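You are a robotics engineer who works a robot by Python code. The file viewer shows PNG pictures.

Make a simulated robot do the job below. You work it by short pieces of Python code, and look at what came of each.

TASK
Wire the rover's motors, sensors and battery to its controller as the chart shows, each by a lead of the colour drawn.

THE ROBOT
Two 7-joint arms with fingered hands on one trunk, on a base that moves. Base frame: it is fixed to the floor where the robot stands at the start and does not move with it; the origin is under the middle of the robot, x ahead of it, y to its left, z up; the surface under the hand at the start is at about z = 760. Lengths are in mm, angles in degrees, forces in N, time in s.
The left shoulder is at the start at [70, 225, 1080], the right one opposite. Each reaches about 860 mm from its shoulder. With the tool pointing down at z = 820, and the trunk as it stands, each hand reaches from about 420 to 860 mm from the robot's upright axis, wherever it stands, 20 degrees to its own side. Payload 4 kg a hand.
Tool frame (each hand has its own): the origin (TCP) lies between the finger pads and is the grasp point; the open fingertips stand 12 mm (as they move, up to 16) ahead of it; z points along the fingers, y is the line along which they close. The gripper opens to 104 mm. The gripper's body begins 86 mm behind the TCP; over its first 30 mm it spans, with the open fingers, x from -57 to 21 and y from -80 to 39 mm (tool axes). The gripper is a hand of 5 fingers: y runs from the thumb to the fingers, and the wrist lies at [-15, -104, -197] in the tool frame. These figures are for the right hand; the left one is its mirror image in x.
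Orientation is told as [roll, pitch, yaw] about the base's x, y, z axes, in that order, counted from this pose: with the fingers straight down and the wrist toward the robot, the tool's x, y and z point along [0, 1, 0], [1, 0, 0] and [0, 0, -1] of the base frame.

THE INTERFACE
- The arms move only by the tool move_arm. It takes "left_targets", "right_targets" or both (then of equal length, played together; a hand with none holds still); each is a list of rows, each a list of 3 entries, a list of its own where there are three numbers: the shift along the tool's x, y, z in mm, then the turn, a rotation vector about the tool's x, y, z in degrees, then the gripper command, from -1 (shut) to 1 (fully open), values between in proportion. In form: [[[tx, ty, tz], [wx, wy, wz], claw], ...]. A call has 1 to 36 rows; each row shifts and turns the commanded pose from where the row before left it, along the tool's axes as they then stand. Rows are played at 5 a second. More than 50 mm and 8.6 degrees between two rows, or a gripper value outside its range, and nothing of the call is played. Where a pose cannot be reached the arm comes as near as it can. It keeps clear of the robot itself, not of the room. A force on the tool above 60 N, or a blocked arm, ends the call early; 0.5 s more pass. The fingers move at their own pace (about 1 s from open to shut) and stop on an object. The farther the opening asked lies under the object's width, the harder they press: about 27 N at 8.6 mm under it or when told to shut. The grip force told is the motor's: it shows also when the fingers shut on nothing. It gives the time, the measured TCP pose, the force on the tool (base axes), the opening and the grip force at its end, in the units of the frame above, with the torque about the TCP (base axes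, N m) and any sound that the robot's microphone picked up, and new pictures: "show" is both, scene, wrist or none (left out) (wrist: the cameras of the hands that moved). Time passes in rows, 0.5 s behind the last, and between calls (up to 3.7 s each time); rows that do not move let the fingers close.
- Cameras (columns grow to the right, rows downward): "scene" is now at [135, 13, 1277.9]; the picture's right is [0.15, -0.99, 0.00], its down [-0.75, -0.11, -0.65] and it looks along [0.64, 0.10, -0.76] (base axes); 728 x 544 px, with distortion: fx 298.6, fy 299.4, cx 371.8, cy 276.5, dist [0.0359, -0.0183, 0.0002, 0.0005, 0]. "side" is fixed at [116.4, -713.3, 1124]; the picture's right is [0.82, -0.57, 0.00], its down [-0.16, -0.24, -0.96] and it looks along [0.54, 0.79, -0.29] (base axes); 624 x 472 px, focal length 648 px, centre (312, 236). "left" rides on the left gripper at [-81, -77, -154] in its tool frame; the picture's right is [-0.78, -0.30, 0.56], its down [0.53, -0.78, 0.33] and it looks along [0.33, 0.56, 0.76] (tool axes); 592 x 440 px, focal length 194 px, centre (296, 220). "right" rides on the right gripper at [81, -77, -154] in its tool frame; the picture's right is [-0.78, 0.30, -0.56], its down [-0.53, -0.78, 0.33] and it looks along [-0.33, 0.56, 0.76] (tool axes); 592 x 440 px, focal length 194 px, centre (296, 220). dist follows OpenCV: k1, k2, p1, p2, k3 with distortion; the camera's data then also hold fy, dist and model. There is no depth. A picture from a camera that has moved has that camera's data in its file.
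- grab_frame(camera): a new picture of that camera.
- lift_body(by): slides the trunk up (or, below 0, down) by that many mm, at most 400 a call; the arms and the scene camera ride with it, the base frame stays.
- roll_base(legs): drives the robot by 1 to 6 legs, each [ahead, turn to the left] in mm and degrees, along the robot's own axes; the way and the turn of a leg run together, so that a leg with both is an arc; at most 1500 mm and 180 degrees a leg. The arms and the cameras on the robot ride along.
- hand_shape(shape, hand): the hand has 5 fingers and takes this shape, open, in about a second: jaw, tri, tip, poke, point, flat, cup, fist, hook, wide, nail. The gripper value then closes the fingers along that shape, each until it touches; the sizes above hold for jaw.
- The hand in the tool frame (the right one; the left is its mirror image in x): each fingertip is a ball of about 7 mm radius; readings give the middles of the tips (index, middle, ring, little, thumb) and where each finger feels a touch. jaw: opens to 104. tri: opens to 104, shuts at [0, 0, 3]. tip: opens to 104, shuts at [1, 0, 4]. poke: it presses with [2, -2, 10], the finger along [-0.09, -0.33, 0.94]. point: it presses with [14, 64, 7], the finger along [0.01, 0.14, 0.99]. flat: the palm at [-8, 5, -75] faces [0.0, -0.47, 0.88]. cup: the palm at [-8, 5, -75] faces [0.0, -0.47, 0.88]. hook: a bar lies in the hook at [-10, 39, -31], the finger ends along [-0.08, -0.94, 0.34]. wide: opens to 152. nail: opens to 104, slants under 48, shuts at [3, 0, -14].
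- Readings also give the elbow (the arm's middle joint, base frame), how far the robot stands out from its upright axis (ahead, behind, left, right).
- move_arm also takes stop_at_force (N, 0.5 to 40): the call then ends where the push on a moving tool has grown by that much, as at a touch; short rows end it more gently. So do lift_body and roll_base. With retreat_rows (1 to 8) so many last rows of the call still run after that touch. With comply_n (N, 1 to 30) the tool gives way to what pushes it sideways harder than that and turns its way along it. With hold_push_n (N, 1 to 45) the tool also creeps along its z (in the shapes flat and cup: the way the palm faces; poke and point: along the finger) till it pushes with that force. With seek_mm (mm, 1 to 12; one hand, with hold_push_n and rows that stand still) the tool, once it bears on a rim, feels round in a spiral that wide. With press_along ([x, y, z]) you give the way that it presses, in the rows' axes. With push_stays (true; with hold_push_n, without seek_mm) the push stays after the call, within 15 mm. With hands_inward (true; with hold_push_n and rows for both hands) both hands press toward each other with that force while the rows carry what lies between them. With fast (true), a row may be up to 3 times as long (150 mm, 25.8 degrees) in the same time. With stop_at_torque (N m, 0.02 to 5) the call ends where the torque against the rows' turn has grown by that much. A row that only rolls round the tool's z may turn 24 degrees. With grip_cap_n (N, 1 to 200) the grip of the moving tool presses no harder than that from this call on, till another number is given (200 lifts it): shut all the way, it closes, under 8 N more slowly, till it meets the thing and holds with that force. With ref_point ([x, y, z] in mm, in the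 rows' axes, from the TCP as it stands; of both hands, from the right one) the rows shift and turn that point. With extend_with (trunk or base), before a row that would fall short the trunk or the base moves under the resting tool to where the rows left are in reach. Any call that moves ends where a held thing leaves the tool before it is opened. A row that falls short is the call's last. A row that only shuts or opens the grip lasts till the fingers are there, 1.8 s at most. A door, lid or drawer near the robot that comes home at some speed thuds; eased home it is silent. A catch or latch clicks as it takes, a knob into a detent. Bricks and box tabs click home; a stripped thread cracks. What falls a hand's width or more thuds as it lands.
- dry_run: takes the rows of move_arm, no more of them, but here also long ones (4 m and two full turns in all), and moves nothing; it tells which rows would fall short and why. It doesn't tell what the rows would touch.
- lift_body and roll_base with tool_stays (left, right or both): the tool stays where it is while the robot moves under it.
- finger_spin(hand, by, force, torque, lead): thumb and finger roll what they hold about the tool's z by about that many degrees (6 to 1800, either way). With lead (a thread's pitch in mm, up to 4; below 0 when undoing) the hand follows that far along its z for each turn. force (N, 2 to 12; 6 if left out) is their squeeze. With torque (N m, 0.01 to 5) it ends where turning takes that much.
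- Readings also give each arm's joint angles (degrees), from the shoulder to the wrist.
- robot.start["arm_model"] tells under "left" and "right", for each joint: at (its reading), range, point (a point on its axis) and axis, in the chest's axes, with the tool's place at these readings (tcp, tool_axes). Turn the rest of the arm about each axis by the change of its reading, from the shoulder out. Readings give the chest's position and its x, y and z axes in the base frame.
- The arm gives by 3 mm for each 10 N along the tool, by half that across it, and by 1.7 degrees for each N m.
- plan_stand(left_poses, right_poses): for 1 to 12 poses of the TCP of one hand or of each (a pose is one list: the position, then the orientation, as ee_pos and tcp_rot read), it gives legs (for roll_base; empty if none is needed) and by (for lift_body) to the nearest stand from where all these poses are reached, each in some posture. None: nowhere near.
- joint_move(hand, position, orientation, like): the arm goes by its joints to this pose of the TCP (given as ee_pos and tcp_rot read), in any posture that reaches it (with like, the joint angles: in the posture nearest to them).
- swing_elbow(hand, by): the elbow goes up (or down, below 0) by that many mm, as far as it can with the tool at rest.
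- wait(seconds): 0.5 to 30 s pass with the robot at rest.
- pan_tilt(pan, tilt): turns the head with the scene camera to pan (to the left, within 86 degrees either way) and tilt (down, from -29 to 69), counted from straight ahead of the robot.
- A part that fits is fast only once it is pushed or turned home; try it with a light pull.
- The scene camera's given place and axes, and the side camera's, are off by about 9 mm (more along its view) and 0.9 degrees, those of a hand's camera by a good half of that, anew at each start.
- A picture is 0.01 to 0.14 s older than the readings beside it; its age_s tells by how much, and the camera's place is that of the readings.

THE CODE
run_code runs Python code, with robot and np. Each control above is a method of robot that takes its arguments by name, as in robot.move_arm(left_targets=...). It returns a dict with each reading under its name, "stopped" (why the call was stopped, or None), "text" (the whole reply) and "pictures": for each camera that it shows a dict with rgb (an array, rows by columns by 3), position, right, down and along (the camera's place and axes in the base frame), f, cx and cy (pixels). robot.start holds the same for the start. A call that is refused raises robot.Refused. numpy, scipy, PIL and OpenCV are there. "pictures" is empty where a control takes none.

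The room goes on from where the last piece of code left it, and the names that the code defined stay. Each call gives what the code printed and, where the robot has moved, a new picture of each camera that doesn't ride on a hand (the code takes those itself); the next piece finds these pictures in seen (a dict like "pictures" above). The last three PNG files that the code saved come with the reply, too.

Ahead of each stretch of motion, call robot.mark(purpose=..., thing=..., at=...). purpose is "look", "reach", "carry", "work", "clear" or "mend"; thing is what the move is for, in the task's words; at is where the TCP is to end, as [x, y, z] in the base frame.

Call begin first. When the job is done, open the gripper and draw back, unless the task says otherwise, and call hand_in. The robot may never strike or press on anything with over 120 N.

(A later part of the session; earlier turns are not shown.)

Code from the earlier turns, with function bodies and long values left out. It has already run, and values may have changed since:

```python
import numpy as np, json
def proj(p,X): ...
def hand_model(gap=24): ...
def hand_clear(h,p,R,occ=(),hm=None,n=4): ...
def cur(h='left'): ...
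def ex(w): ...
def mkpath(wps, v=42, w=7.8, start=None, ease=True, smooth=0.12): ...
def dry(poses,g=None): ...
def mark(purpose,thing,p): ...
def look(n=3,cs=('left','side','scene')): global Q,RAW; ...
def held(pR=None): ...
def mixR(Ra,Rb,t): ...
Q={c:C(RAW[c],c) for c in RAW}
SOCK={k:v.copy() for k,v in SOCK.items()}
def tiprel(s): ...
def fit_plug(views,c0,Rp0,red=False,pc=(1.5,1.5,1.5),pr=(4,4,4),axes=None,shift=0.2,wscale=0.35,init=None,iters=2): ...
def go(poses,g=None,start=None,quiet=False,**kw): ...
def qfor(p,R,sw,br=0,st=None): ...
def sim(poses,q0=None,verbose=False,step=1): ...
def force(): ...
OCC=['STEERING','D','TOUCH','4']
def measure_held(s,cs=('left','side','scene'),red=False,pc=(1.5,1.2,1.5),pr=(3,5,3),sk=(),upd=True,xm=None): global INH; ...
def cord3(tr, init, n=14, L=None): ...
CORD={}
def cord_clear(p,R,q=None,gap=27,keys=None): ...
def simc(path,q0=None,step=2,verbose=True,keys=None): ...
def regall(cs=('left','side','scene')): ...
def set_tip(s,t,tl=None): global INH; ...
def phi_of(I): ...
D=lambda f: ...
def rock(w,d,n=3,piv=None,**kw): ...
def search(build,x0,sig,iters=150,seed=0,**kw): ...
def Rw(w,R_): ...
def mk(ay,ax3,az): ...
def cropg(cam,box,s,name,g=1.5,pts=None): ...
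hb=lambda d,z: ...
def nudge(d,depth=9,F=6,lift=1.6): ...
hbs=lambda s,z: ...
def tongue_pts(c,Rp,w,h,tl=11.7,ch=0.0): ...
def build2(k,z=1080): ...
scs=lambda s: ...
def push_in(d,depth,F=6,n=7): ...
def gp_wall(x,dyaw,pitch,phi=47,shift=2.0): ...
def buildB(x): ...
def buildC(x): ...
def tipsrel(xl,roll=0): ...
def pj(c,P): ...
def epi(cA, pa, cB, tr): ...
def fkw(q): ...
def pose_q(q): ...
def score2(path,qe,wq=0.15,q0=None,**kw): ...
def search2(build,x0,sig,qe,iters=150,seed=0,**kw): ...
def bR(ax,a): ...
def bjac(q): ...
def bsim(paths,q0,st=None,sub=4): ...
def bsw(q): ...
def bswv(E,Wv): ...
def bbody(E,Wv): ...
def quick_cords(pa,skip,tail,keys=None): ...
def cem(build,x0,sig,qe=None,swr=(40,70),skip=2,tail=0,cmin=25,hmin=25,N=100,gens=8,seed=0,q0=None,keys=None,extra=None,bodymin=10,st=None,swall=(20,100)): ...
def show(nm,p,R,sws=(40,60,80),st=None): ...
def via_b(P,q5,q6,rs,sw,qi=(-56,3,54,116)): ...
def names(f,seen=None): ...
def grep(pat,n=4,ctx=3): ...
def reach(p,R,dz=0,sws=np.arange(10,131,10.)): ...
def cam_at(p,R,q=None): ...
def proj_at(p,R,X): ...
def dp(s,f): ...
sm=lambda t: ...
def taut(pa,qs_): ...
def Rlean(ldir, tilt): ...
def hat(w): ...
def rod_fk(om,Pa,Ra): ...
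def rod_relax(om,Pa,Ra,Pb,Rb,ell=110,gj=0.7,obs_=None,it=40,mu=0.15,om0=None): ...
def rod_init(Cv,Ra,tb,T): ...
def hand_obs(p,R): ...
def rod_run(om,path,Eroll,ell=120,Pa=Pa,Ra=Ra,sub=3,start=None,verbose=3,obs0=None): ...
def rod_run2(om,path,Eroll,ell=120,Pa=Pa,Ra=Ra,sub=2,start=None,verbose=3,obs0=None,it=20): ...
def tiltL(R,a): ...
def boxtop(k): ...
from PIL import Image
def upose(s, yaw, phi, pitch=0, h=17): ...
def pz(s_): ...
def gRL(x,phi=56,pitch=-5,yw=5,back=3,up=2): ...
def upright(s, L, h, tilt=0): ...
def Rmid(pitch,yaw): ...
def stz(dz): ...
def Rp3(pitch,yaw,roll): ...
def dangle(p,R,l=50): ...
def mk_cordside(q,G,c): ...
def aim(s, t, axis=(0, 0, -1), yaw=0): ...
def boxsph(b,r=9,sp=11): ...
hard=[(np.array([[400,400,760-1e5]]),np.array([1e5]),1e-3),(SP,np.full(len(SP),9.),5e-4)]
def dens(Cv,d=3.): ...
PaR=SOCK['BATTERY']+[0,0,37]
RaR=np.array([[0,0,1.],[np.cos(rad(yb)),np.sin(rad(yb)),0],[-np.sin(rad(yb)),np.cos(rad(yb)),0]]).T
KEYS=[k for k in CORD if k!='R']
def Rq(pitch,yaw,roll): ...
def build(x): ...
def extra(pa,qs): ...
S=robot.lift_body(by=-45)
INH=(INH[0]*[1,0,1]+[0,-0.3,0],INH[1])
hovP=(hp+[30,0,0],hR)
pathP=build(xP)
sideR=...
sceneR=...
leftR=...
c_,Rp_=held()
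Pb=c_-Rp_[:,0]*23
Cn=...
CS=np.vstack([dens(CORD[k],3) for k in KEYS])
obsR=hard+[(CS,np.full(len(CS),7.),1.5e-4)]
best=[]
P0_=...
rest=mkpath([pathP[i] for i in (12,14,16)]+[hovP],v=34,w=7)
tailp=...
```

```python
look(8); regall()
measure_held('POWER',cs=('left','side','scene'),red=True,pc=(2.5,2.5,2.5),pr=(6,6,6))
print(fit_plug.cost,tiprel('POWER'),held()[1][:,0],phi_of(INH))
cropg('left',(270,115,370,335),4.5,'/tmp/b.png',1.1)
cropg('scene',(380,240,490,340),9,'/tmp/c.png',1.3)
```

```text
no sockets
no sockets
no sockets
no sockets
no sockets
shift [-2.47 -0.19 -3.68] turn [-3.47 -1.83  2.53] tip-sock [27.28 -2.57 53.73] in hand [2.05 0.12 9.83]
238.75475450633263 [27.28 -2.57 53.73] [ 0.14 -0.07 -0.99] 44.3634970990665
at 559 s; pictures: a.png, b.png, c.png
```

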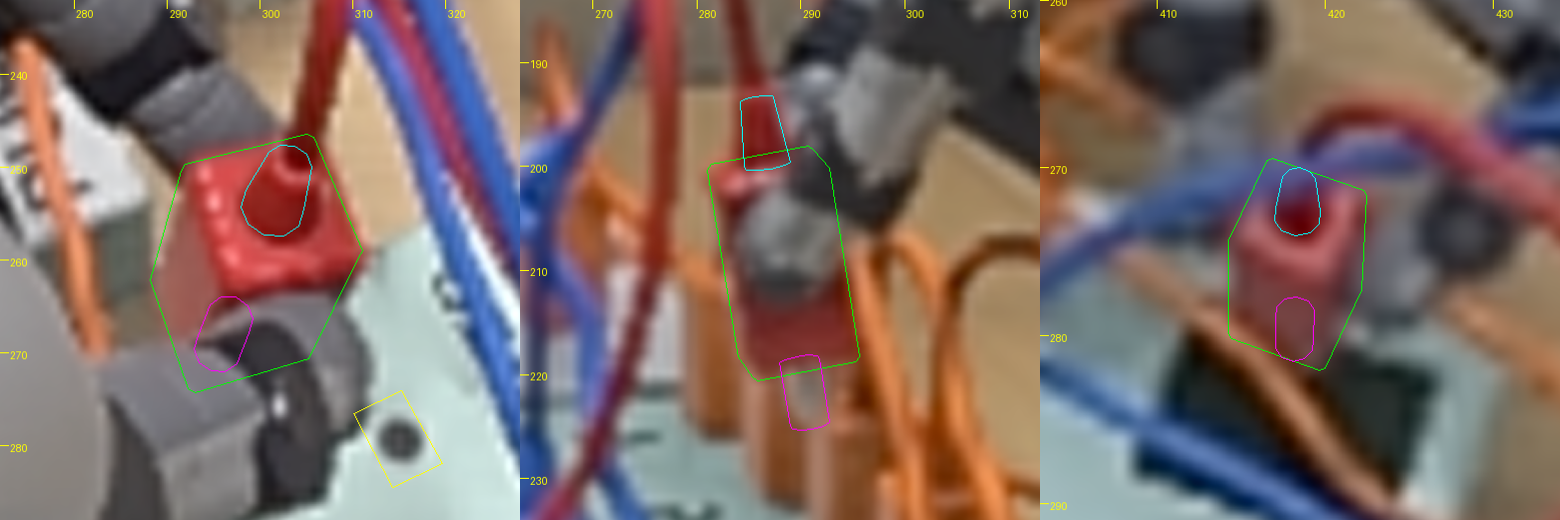

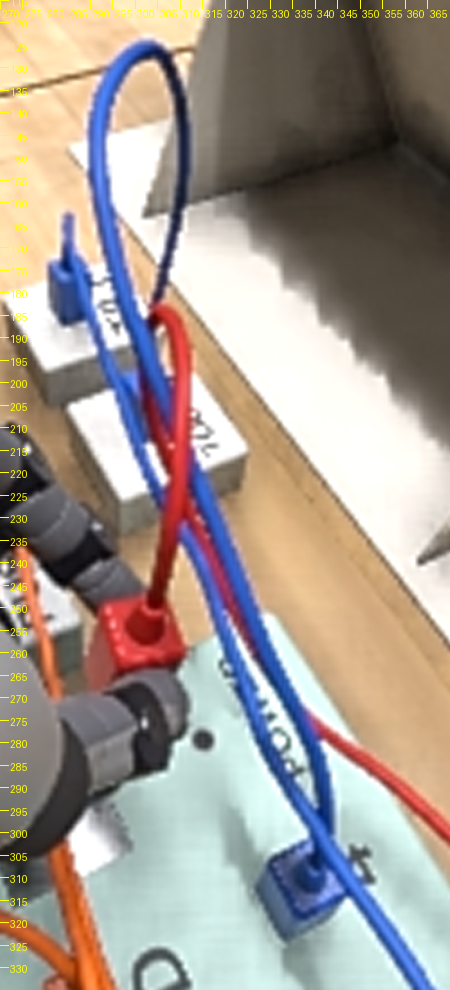

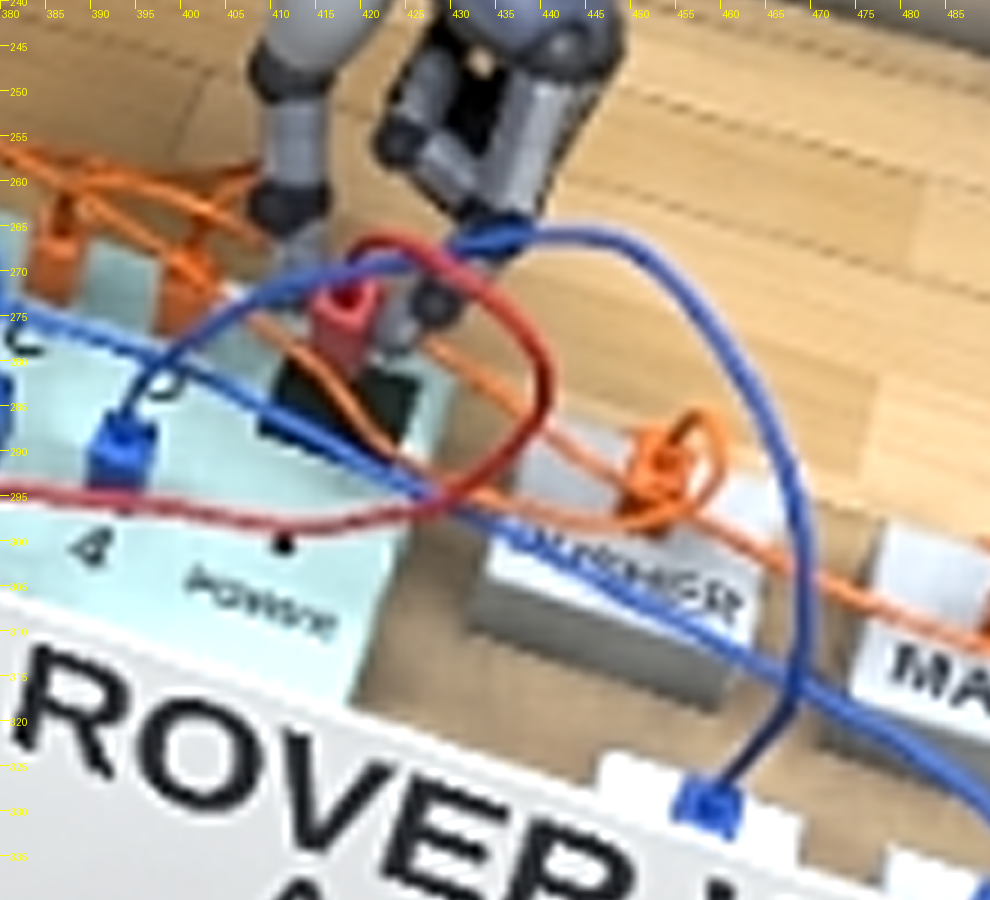

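```python
w1=aim('POWER',(20,0,26),(0.07,-0.035,-1)); w2=aim('POWER',(9,0,9),(0.02,-0.01,-1)); w3=aim('POWER',(0.3,0,5.5),(0,0,-1))
pf=aim('POWER',(0,0,-12)); print(reach(*pf,45),hand_clear('left',*pf,OCC,hand_model(12),3),cord_clear(*pf,qfor(*pf,40),12,[k for k in KEYS if k!='4'])[:4])
path=mkpath([w1,w2,w3],v=12,w=3); qs=sim(path+[pf]); dry(path+[pf])
go(path,stop_at_force=3)
look(8); regall()
measure_held('POWER',cs=('left','side','scene'),red=True,pc=(1.5,1.5,1.5),pr=(3,3,3))
print(fit_plug.cost,tiprel('POWER'),held()[1][:,0],phi_of(INH))
cropg('side',(250,215,300,275),16,'/tmp/b.png',1.3,pts=proj(Q['side'],SOCK['POWER'][None]))
cropg('scene',(395,275,430,310),26,'/tmp/c.png',1.3,pts=proj(Q['scene'],SOCK['POWER'][None]))
```

```text
30-110 [114, -94, -64] [(10.1, 'tips', 'ctl'), (14.1, 'curled', 'ctl'), (18.8, 'fingers', 'ctl')] [(-8, 'C', 'curled'), (1, 'D', 'fingers'), (15, 'A', 'curled'), (19, 'B', 'forearm')]
n=7 room 79@6 body 94 joint 11(j6)@5 hand (10.0, 'tips', 'ctl')@6 max dq 5 end sw 45 [  35.   34.  -28.   45.   91. -104.  -63.]
every row is in reach
t 561.4 stop: None | p [534.63 220.31 848.1 ] F [0.25 0.51 1.1 ] Tq [0.01 0.03 0.  ] gap 12.8 gf 8.4 
  q [33.7, 35.6, -26.8, 49.7, 91.7, -104.5, -59.2] sw 45 arm clear 87 chest z 1283.2 tips [0.0, 12.2, 4.4] [-0.6, -13.8, 2.6]
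   left_touch : [[-1.2, 8.1, 4.5], None, None, None, [-0.4, -7.9, 2.7]]
   left joints allow a turn about the tool's z of : [20.0, -200.0]
  err [ 1.25  2.23 -0.66] [ 0.22 -0.2  -0.08]
no sockets
no sockets
no sockets
no sockets
no sockets
shift [-0.26 -2.22  1.27] turn [-2.47  3.46 -2.69] tip-sock [-0.01 -0.82  6.15] in hand [1.18 2.33 8.85]
278.585183864702 [-0.01 -0.82  6.15] [-0.06 -0.04 -1.  ] 41.226589351209
at 561 s; pictures: scene, side, a.png, b.png, c.png
```

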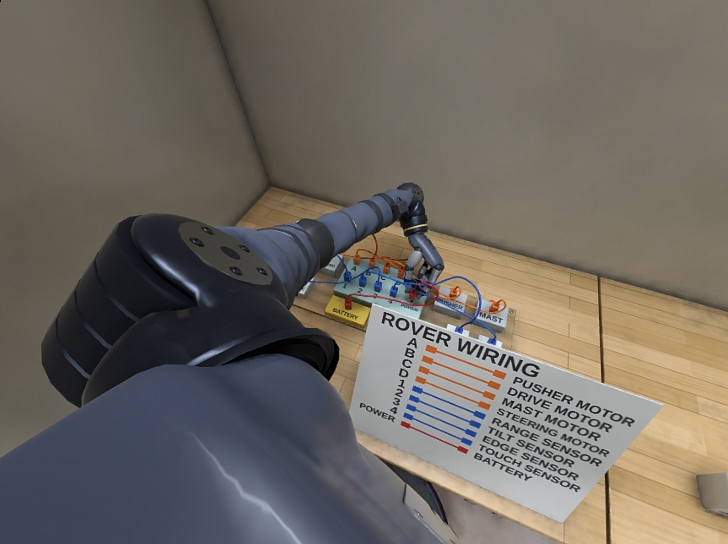

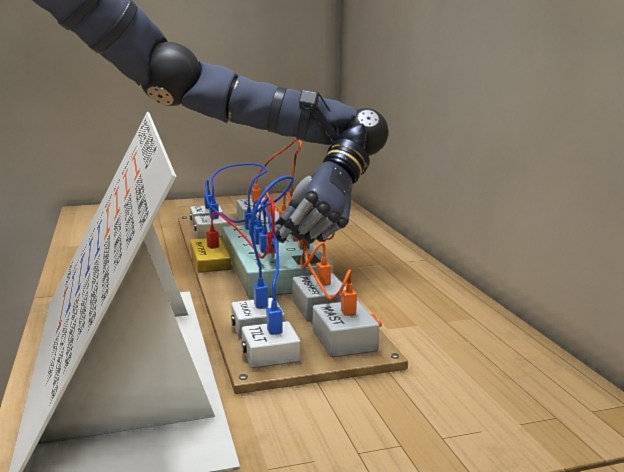

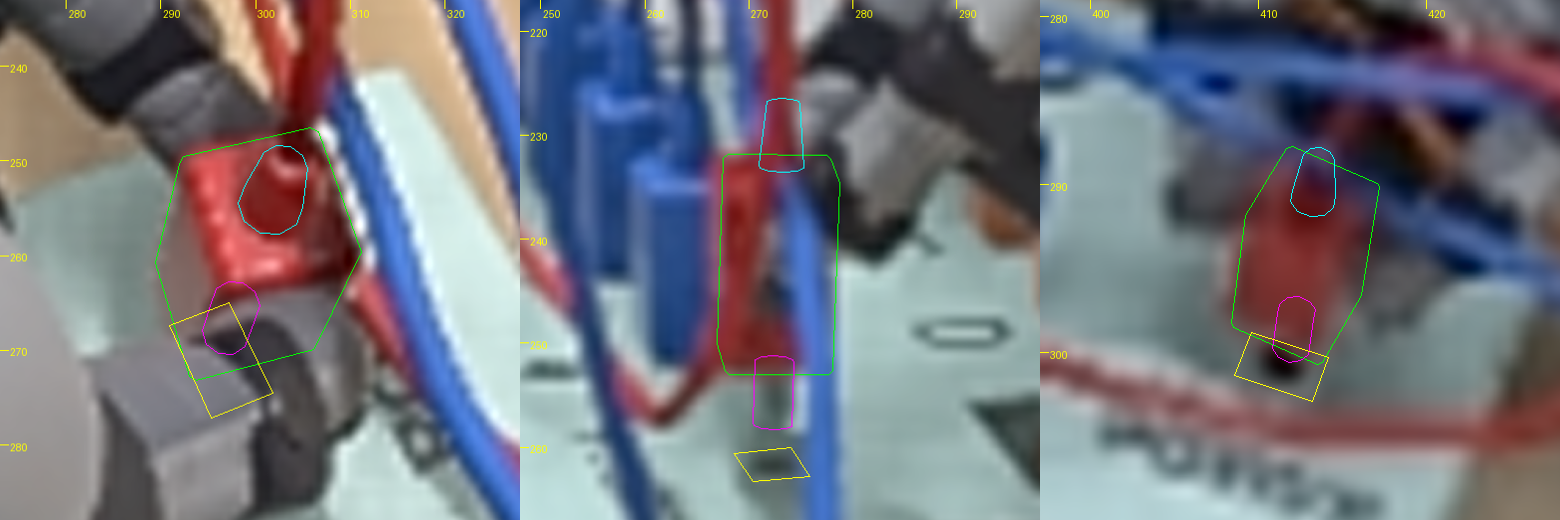

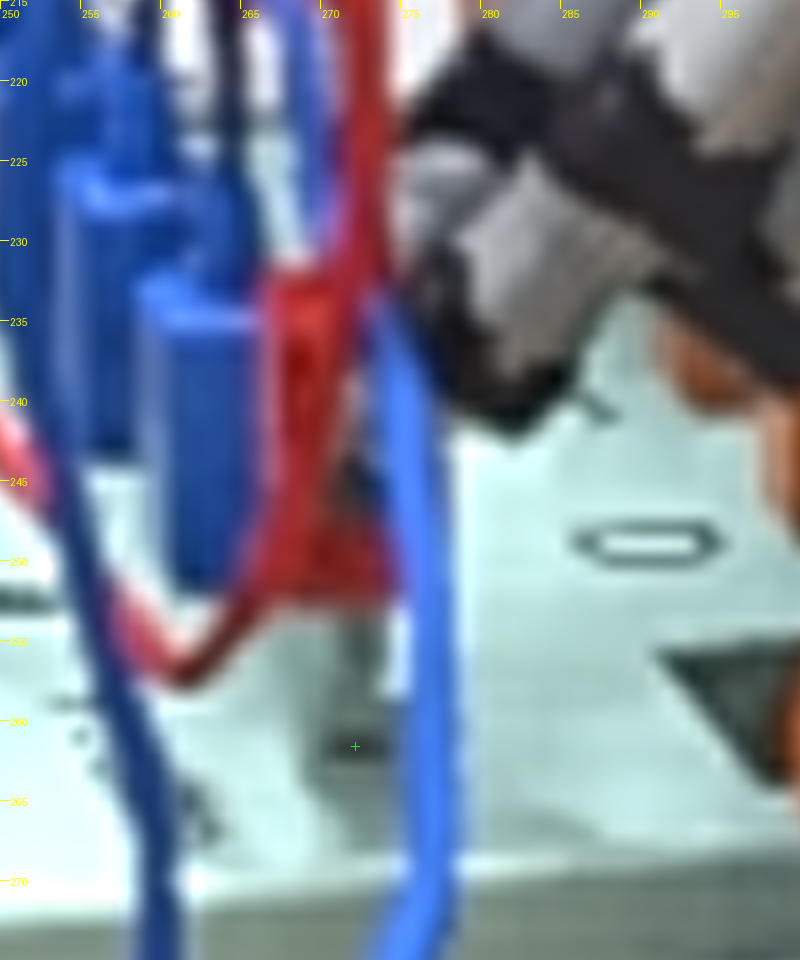

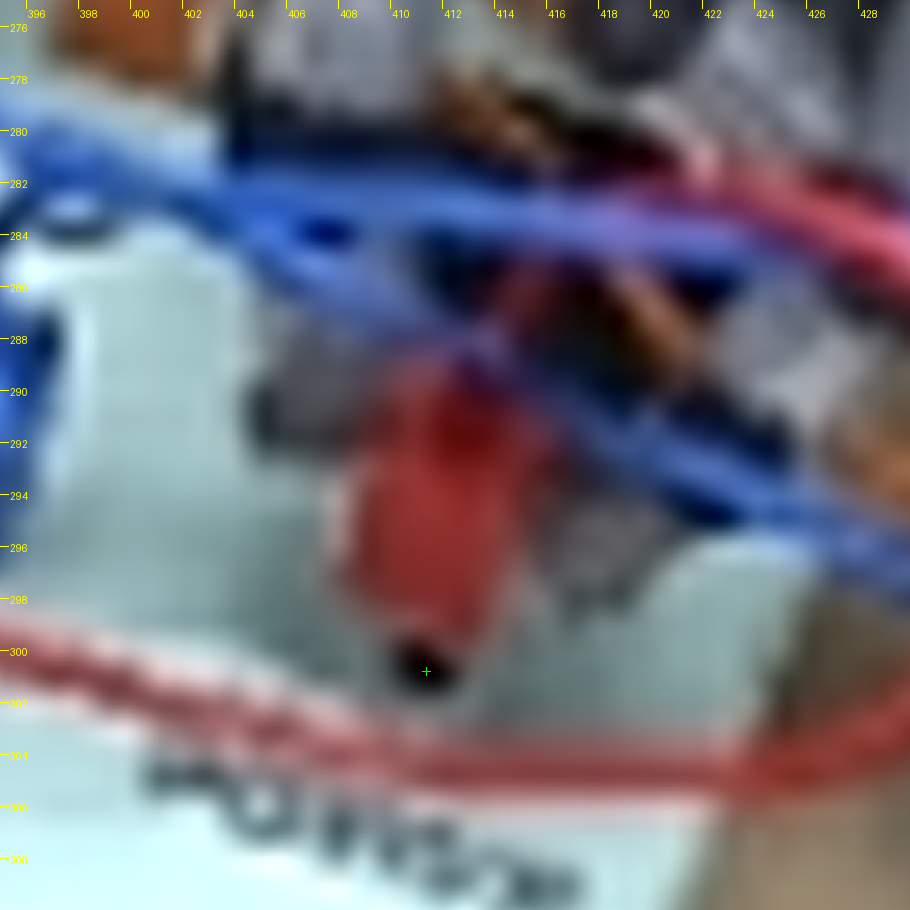

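```python
INHp=(np.array([2.05,0.12,9.83]),Rw((0,0,0),INH[1]))
p,R=cur(); INH=(np.array([1.6,0.4,9.3]),R.T@mixR(held()[1],ex(np.cross(held()[1][:,0],[0,0,-1.]))@held()[1],0.5))
xm={'side':[(268.5,215),(275,215),(275,232),(279,236),(280,275),(274.6,275),(274.3,249),(269.5,247),(268,252),(262,259),(255,259),(255,250),(264,250),(266,240),(269.5,233)],
    'scene':[(400,278),(430,278),(430,297),(417,293),(413,289.8),(409,288.3),(400,284)],
    'left':[(298,230),(312,230),(322,262),(322,280),(312,272),(309,263),(311.5,259),(307,246.5),(299,246)]}
measure_held('POWER',cs=('left','side','scene'),red=True,pc=(1.5,1.5,1.5),pr=(3,3,3),xm=xm)
print(fit_plug.cost,tiprel('POWER'),held()[1][:,0],phi_of(INH))
cropg('left',(280,235,325,285),18,'/tmp/b.png',1.3)
```

```text
no sockets
no sockets
no sockets
shift [-0.02 -2.05  0.98] turn [-0.79  2.39  1.63] tip-sock [-0.04 -0.85  6.56] in hand [1.08 2.41 8.38]
119.92303673226758 [-0.04 -0.85  6.56] [-0.07 -0.03 -1.  ] 40.5062867382594
at 561 s; pictures: a.png, b.png
```

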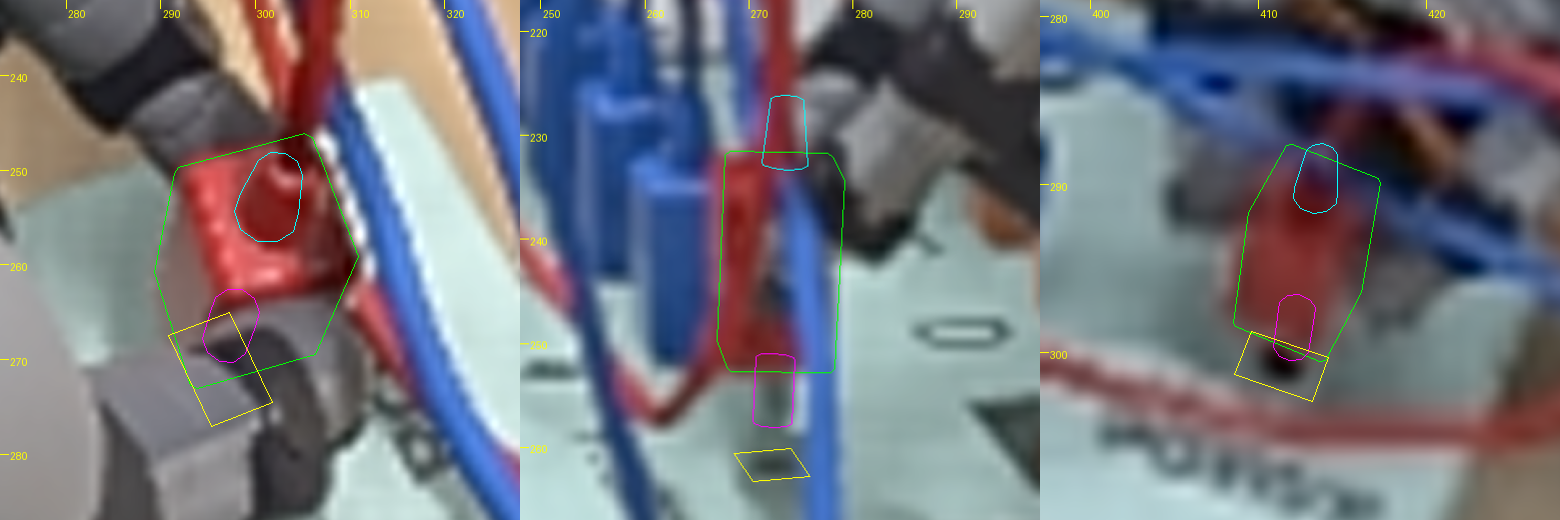

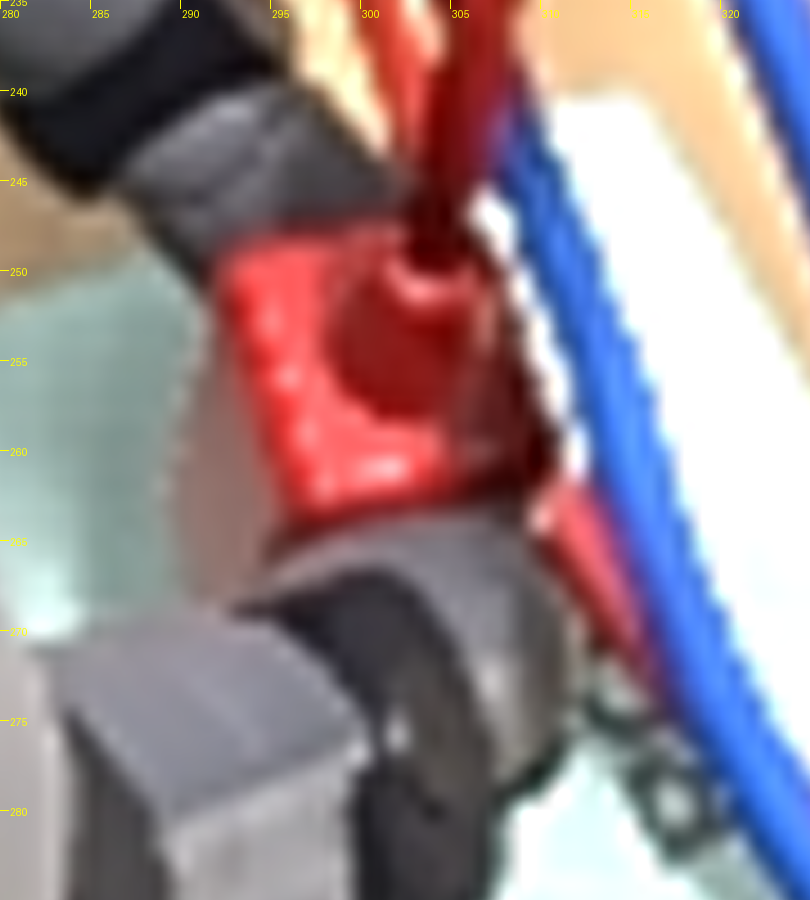

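```python
set_tip('POWER',(0.1,0.1,6.2))
mark('carry','red lead plug into POWER',cur()[0]+[0,0,-15])
push_in((-0.1,0.0),12,F=3.5,n=6); print(tiprel('POWER'),S.get('heard'))
look(8); regall()
cropg('side',(250,215,300,275),16,'/tmp/b.png',1.3,pts=proj(Q['side'],np.vstack([hbs('POWER',0),hbs('POWER',27.6)])))
cropg('scene',(395,275,430,310),26,'/tmp/c.png',1.3,pts=proj(Q['scene'],np.vstack([hbs('POWER',0),hbs('POWER',27.6)])))
cropg('left',(280,235,325,285),18,'/tmp/a.png',1.3)
```

```text
t 563.3 stop: stopped in row 6 (left hand): the force on the tool changed by as much as was asked; the commanded pose now lies on the row's line, as far along as the tool got | p [535.07 218.35 839.1 ] F [-0.76 -0.89  2.  ] Tq [-0.05  0.05 -0.04] gap 12.4 gf 15.1 
  q [34.4, 34.6, -27.2, 46.8, 90.8, -104.1, -61.2] sw 44 arm clear 81 chest z 1283.2 tips [0.0, 12.2, 4.4] [0.0, -12.2, 2.1]
   left_touch : [[-1.1, 7.5, 4.2], None, None, None, [0.4, -7.8, 3.1]]
   left joints allow a turn about the tool's z of : [20.0, -200.0]
   stopped in row 6 (left hand) : the force on the tool changed by as much as was asked; the commanded pose now lies on the row's line, as far along as the tool got
  err [ 0.54 -1.96  3.  ] [-0.3   0.04  0.1 ]
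[ 0.52 -2.03 -2.79] None
no sockets
no sockets
no sockets
at 563 s; pictures: scene, side, b.png, c.png, a.png
```

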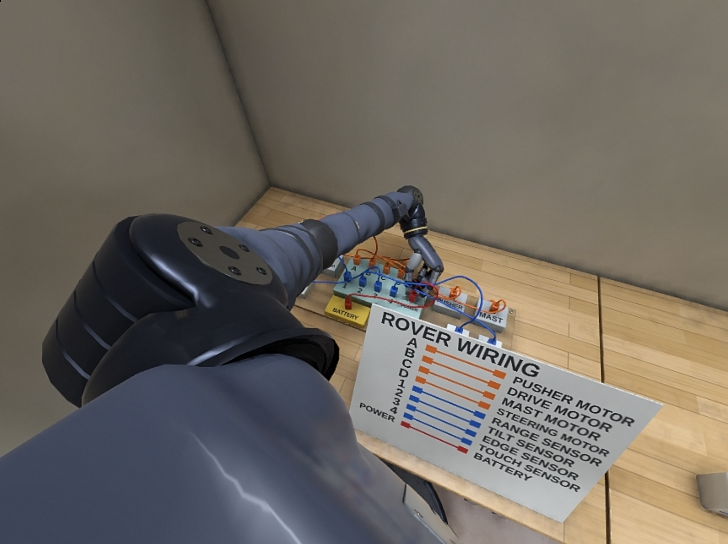

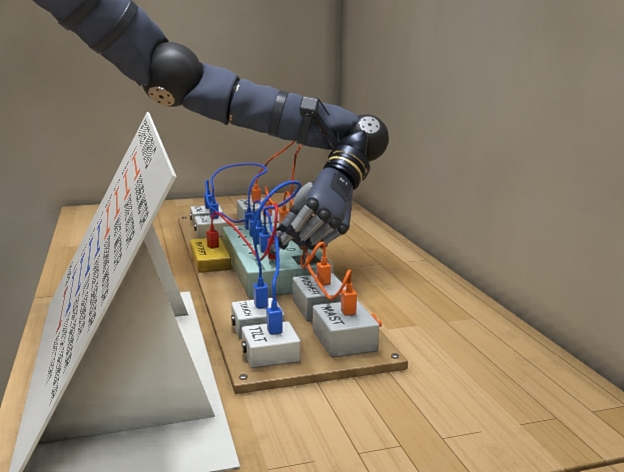

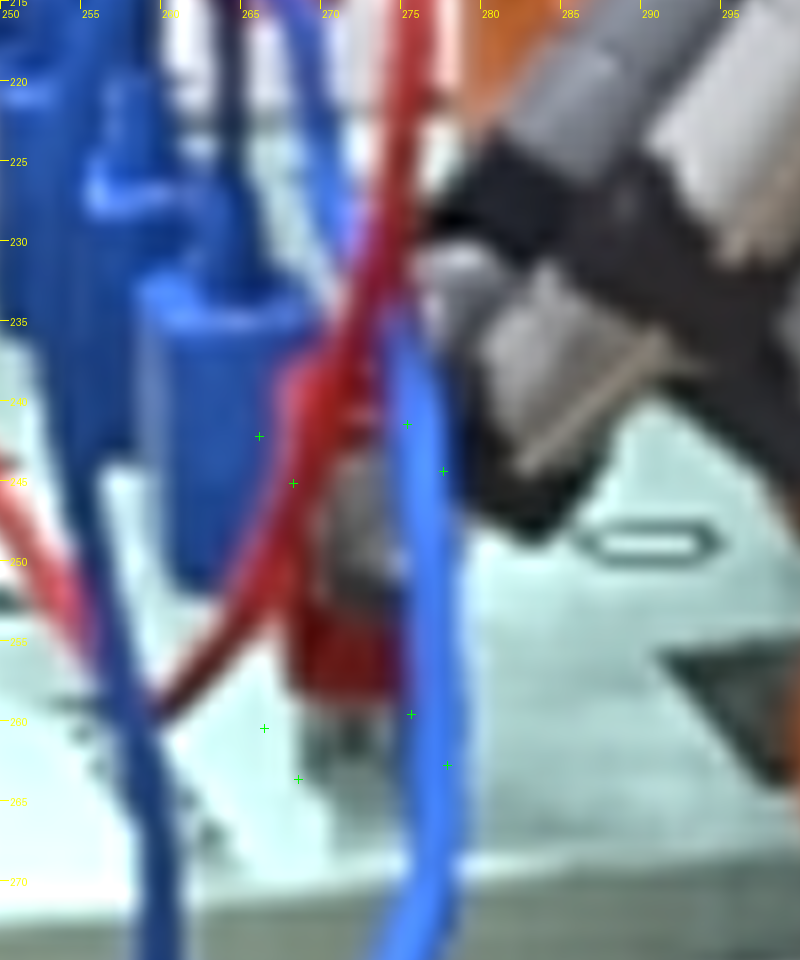

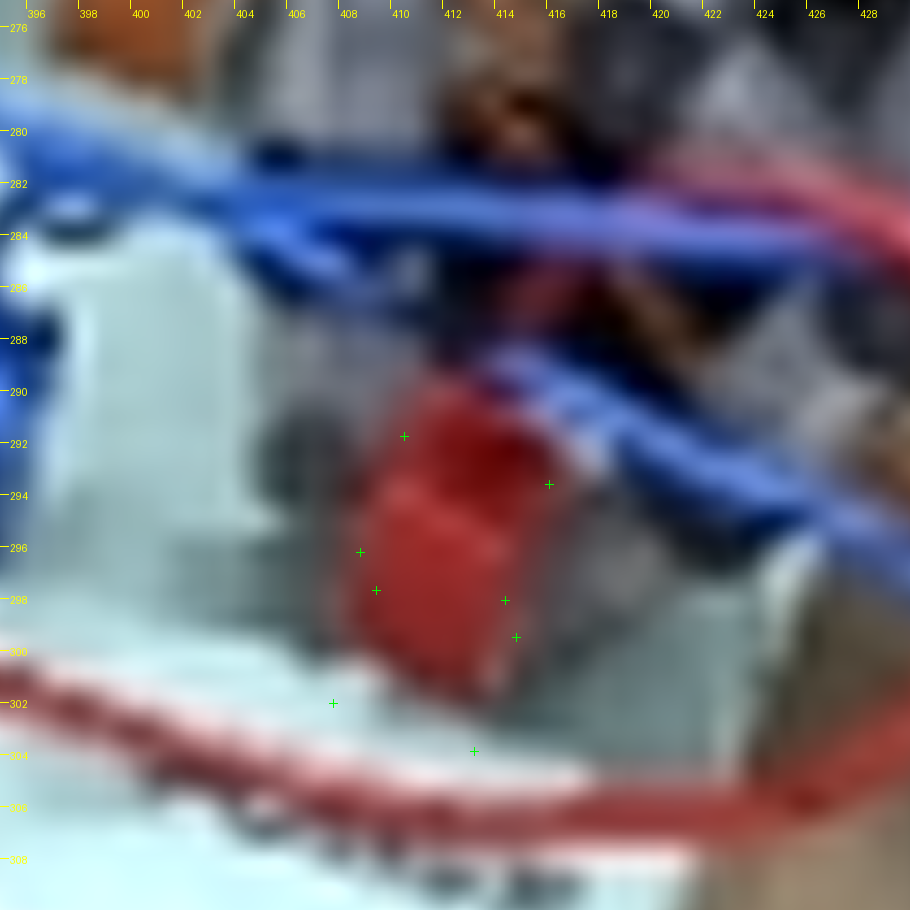

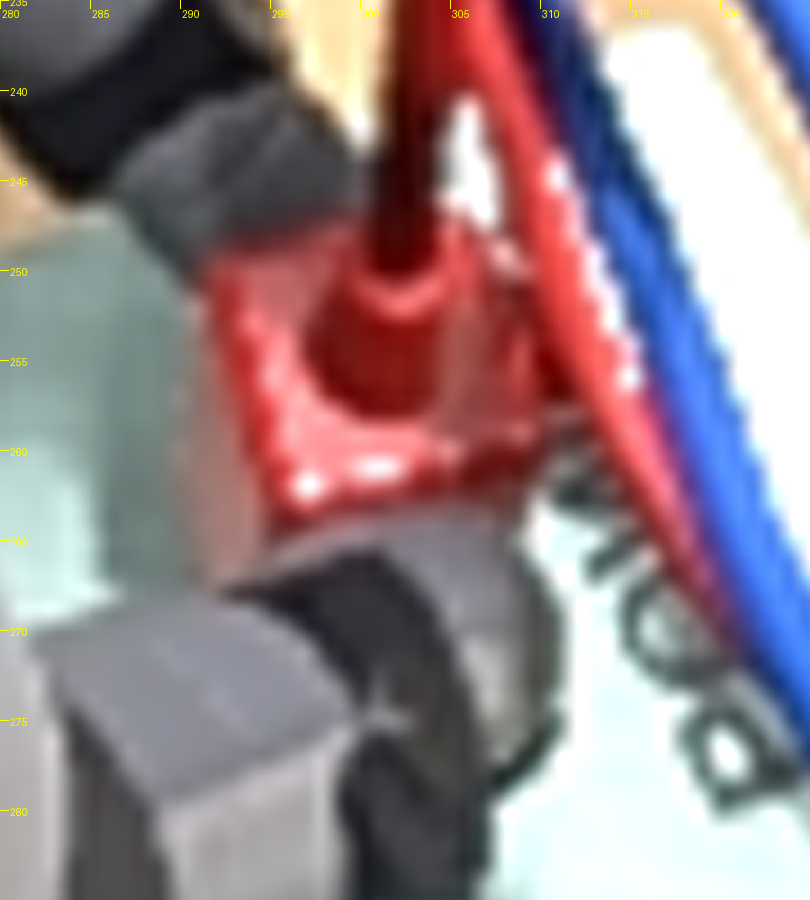

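```python
set_tip('POWER',(0,0,-2.7))
mark('work','red lead plug into POWER',cur()[0]+[0,0,-8])
p,R=cur()
go([(p+[-1.0,0,-1.2],R),(p+[-1.5,0,-3.2],R),(p+[-1.6,0,-5.4],R),(p+[-1.6,0,-7.6],R),(p+[-1.6,0,-10],R),(p+[-1.6,0,-10],R)],stop_at_force=11,grip_cap_n=20); print(tiprel('POWER'),S.get('heard'))
look(8); regall()
cropg('side',(250,215,300,275),16,'/tmp/b.png',1.3,pts=proj(Q['side'],np.vstack([hbs('POWER',0),hbs('POWER',27.6)])))
cropg('scene',(395,275,430,310),26,'/tmp/c.png',1.3,pts=proj(Q['scene'],np.vstack([hbs('POWER',0),hbs('POWER',27.6)])))
cropg('left',(280,235,325,285),18,'/tmp/a.png',1.3,pts=proj(Q['left'],np.vstack([hbs('POWER',0),hbs('POWER',27.6),SOCK['POWER']+[0,0,36.6]])))
```

```text
t 564.7 stop: None | p [533.9  218.38 833.1 ] F [ 0.6  -1.49  8.5 ] Tq [-0.03  0.04  0.04] gap 9.8 gf 19.9 
  q [34.5, 34.0, -27.5, 45.2, 90.4, -103.6, -62.4] sw 44 arm clear 78 chest z 1283.2 tips [-2.0, 12.1, 4.4] [-1.2, -12.9, 2.9]
   left_touch : [[-2.0, 7.8, 3.7], None, None, None, [-0.6, -8.4, 3.4]]
   left joints allow a turn about the tool's z of : [20.0, -200.0]
   heard : snap
  err [0.43 0.03 4.  ] [0.  0.  0.1]
[-1.17  0.02 -8.7 ] snap
no sockets
no sockets
no sockets
at 565 s; pictures: scene, side, b.png, c.png, a.png
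```

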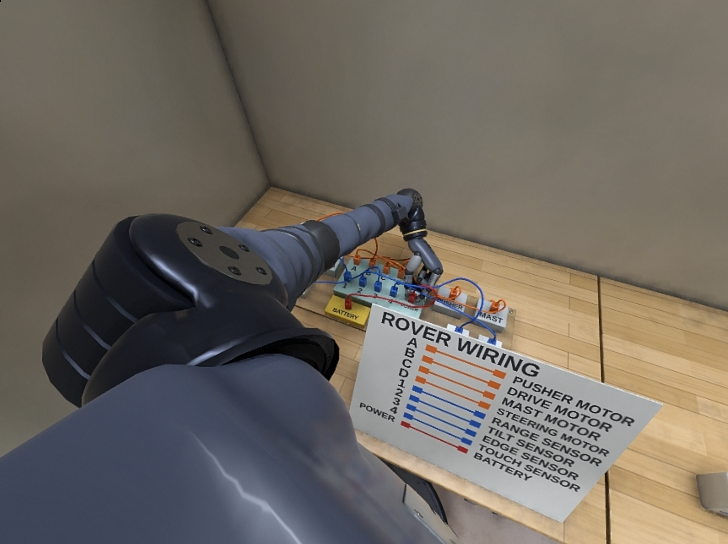

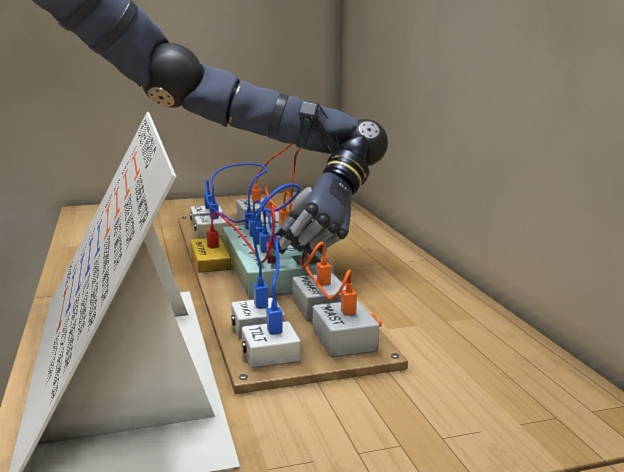

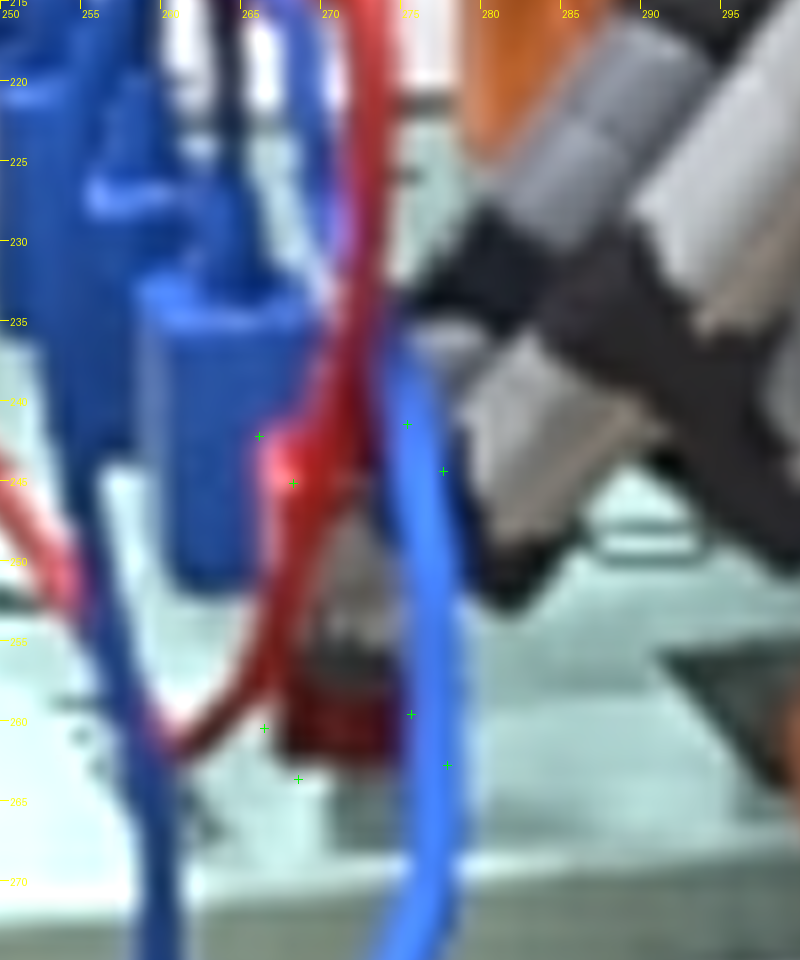

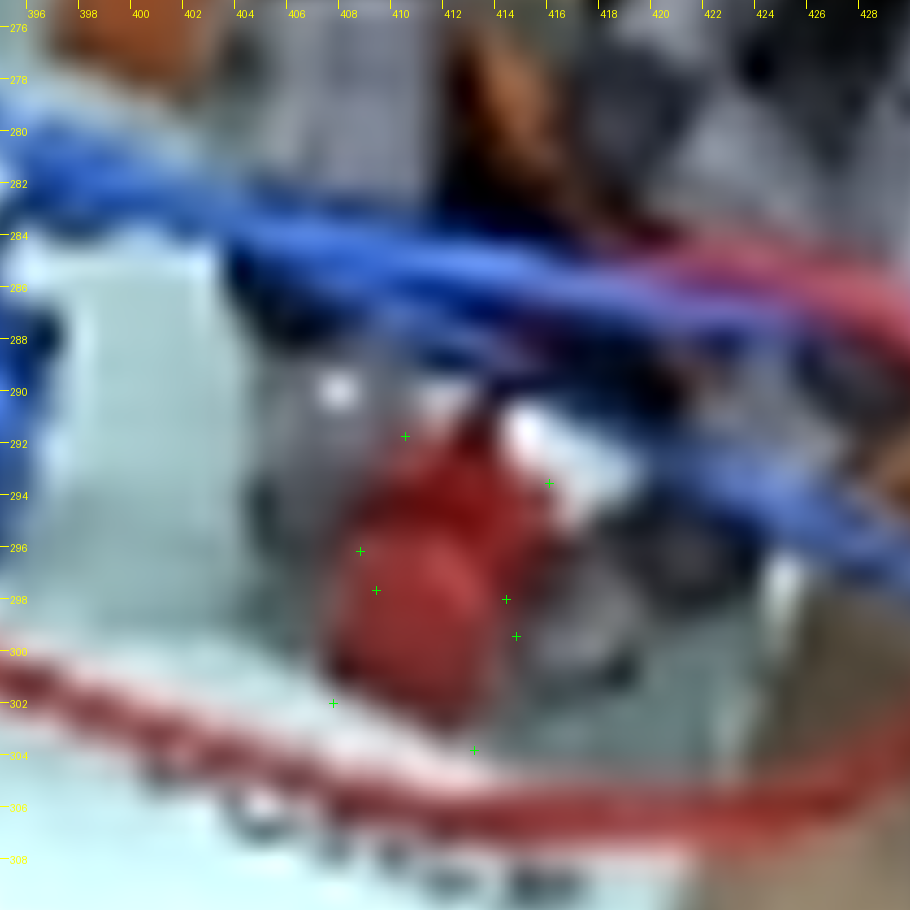

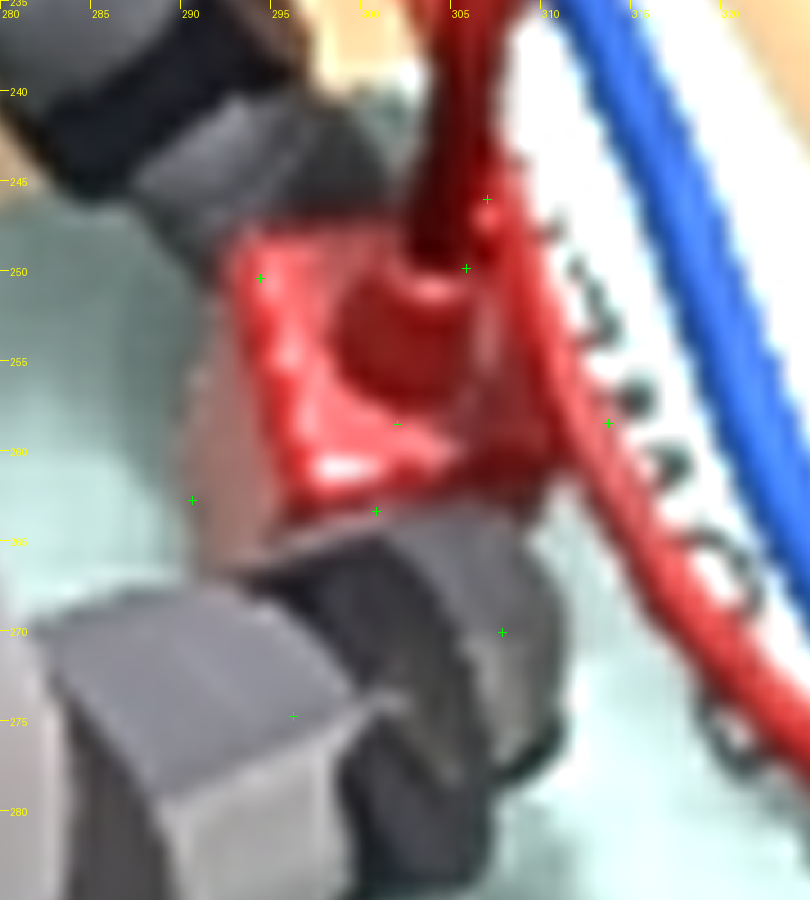

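```python
OCC.append('POWER')
p,R=cur(); up=7.3
go([(p+[0.0,-0.3,up*f],R) for f in (0.35,0.7,1,1,1)]); print('rose',cur()[0]-p,force(),S.get('heard'))
look(6)
cropg('side',(250,215,300,275),16,'/tmp/b.png',1.3,pts=proj(Q['side'],np.vstack([hbs('POWER',0),hbs('POWER',27.6)])))
Image.fromarray(RAW['left']['rgb'].astype('uint8')).resize((1184,880),Image.LANCZOS).save('/tmp/l.png')
```

```text
t 565.8 stop: None | p [532.38 220.09 835.4 ] F [-0.22  0.35 -6.4 ] Tq [ 0.05  0.02 -0.01] gap 9.3 gf 20.0 
  q [33.7, 34.6, -27.1, 47.2, 90.7, -103.7, -61.2] sw 45 arm clear 83 chest z 1283.5 tips [-1.1, 12.1, 3.6] [2.9, -13.5, 2.4]
   left_mean force : [-0.09, -0.56, -5.08]
   left_touch : [[-0.2, 7.5, 3.9], None, None, None, [1.5, -7.6, 2.9]]
   right_mean force : [-0.22, 0.19, -0.33]
   left joints allow a turn about the tool's z of : [20.0, -200.0]
  err [-1.52  2.01 -5.  ] [0.21 0.07 0.  ]
rose [-1.52  1.71  2.3 ] [ 0.09 -0.56 -5.08] None
at 566 s; pictures: scene, side, b.png, l.png
```

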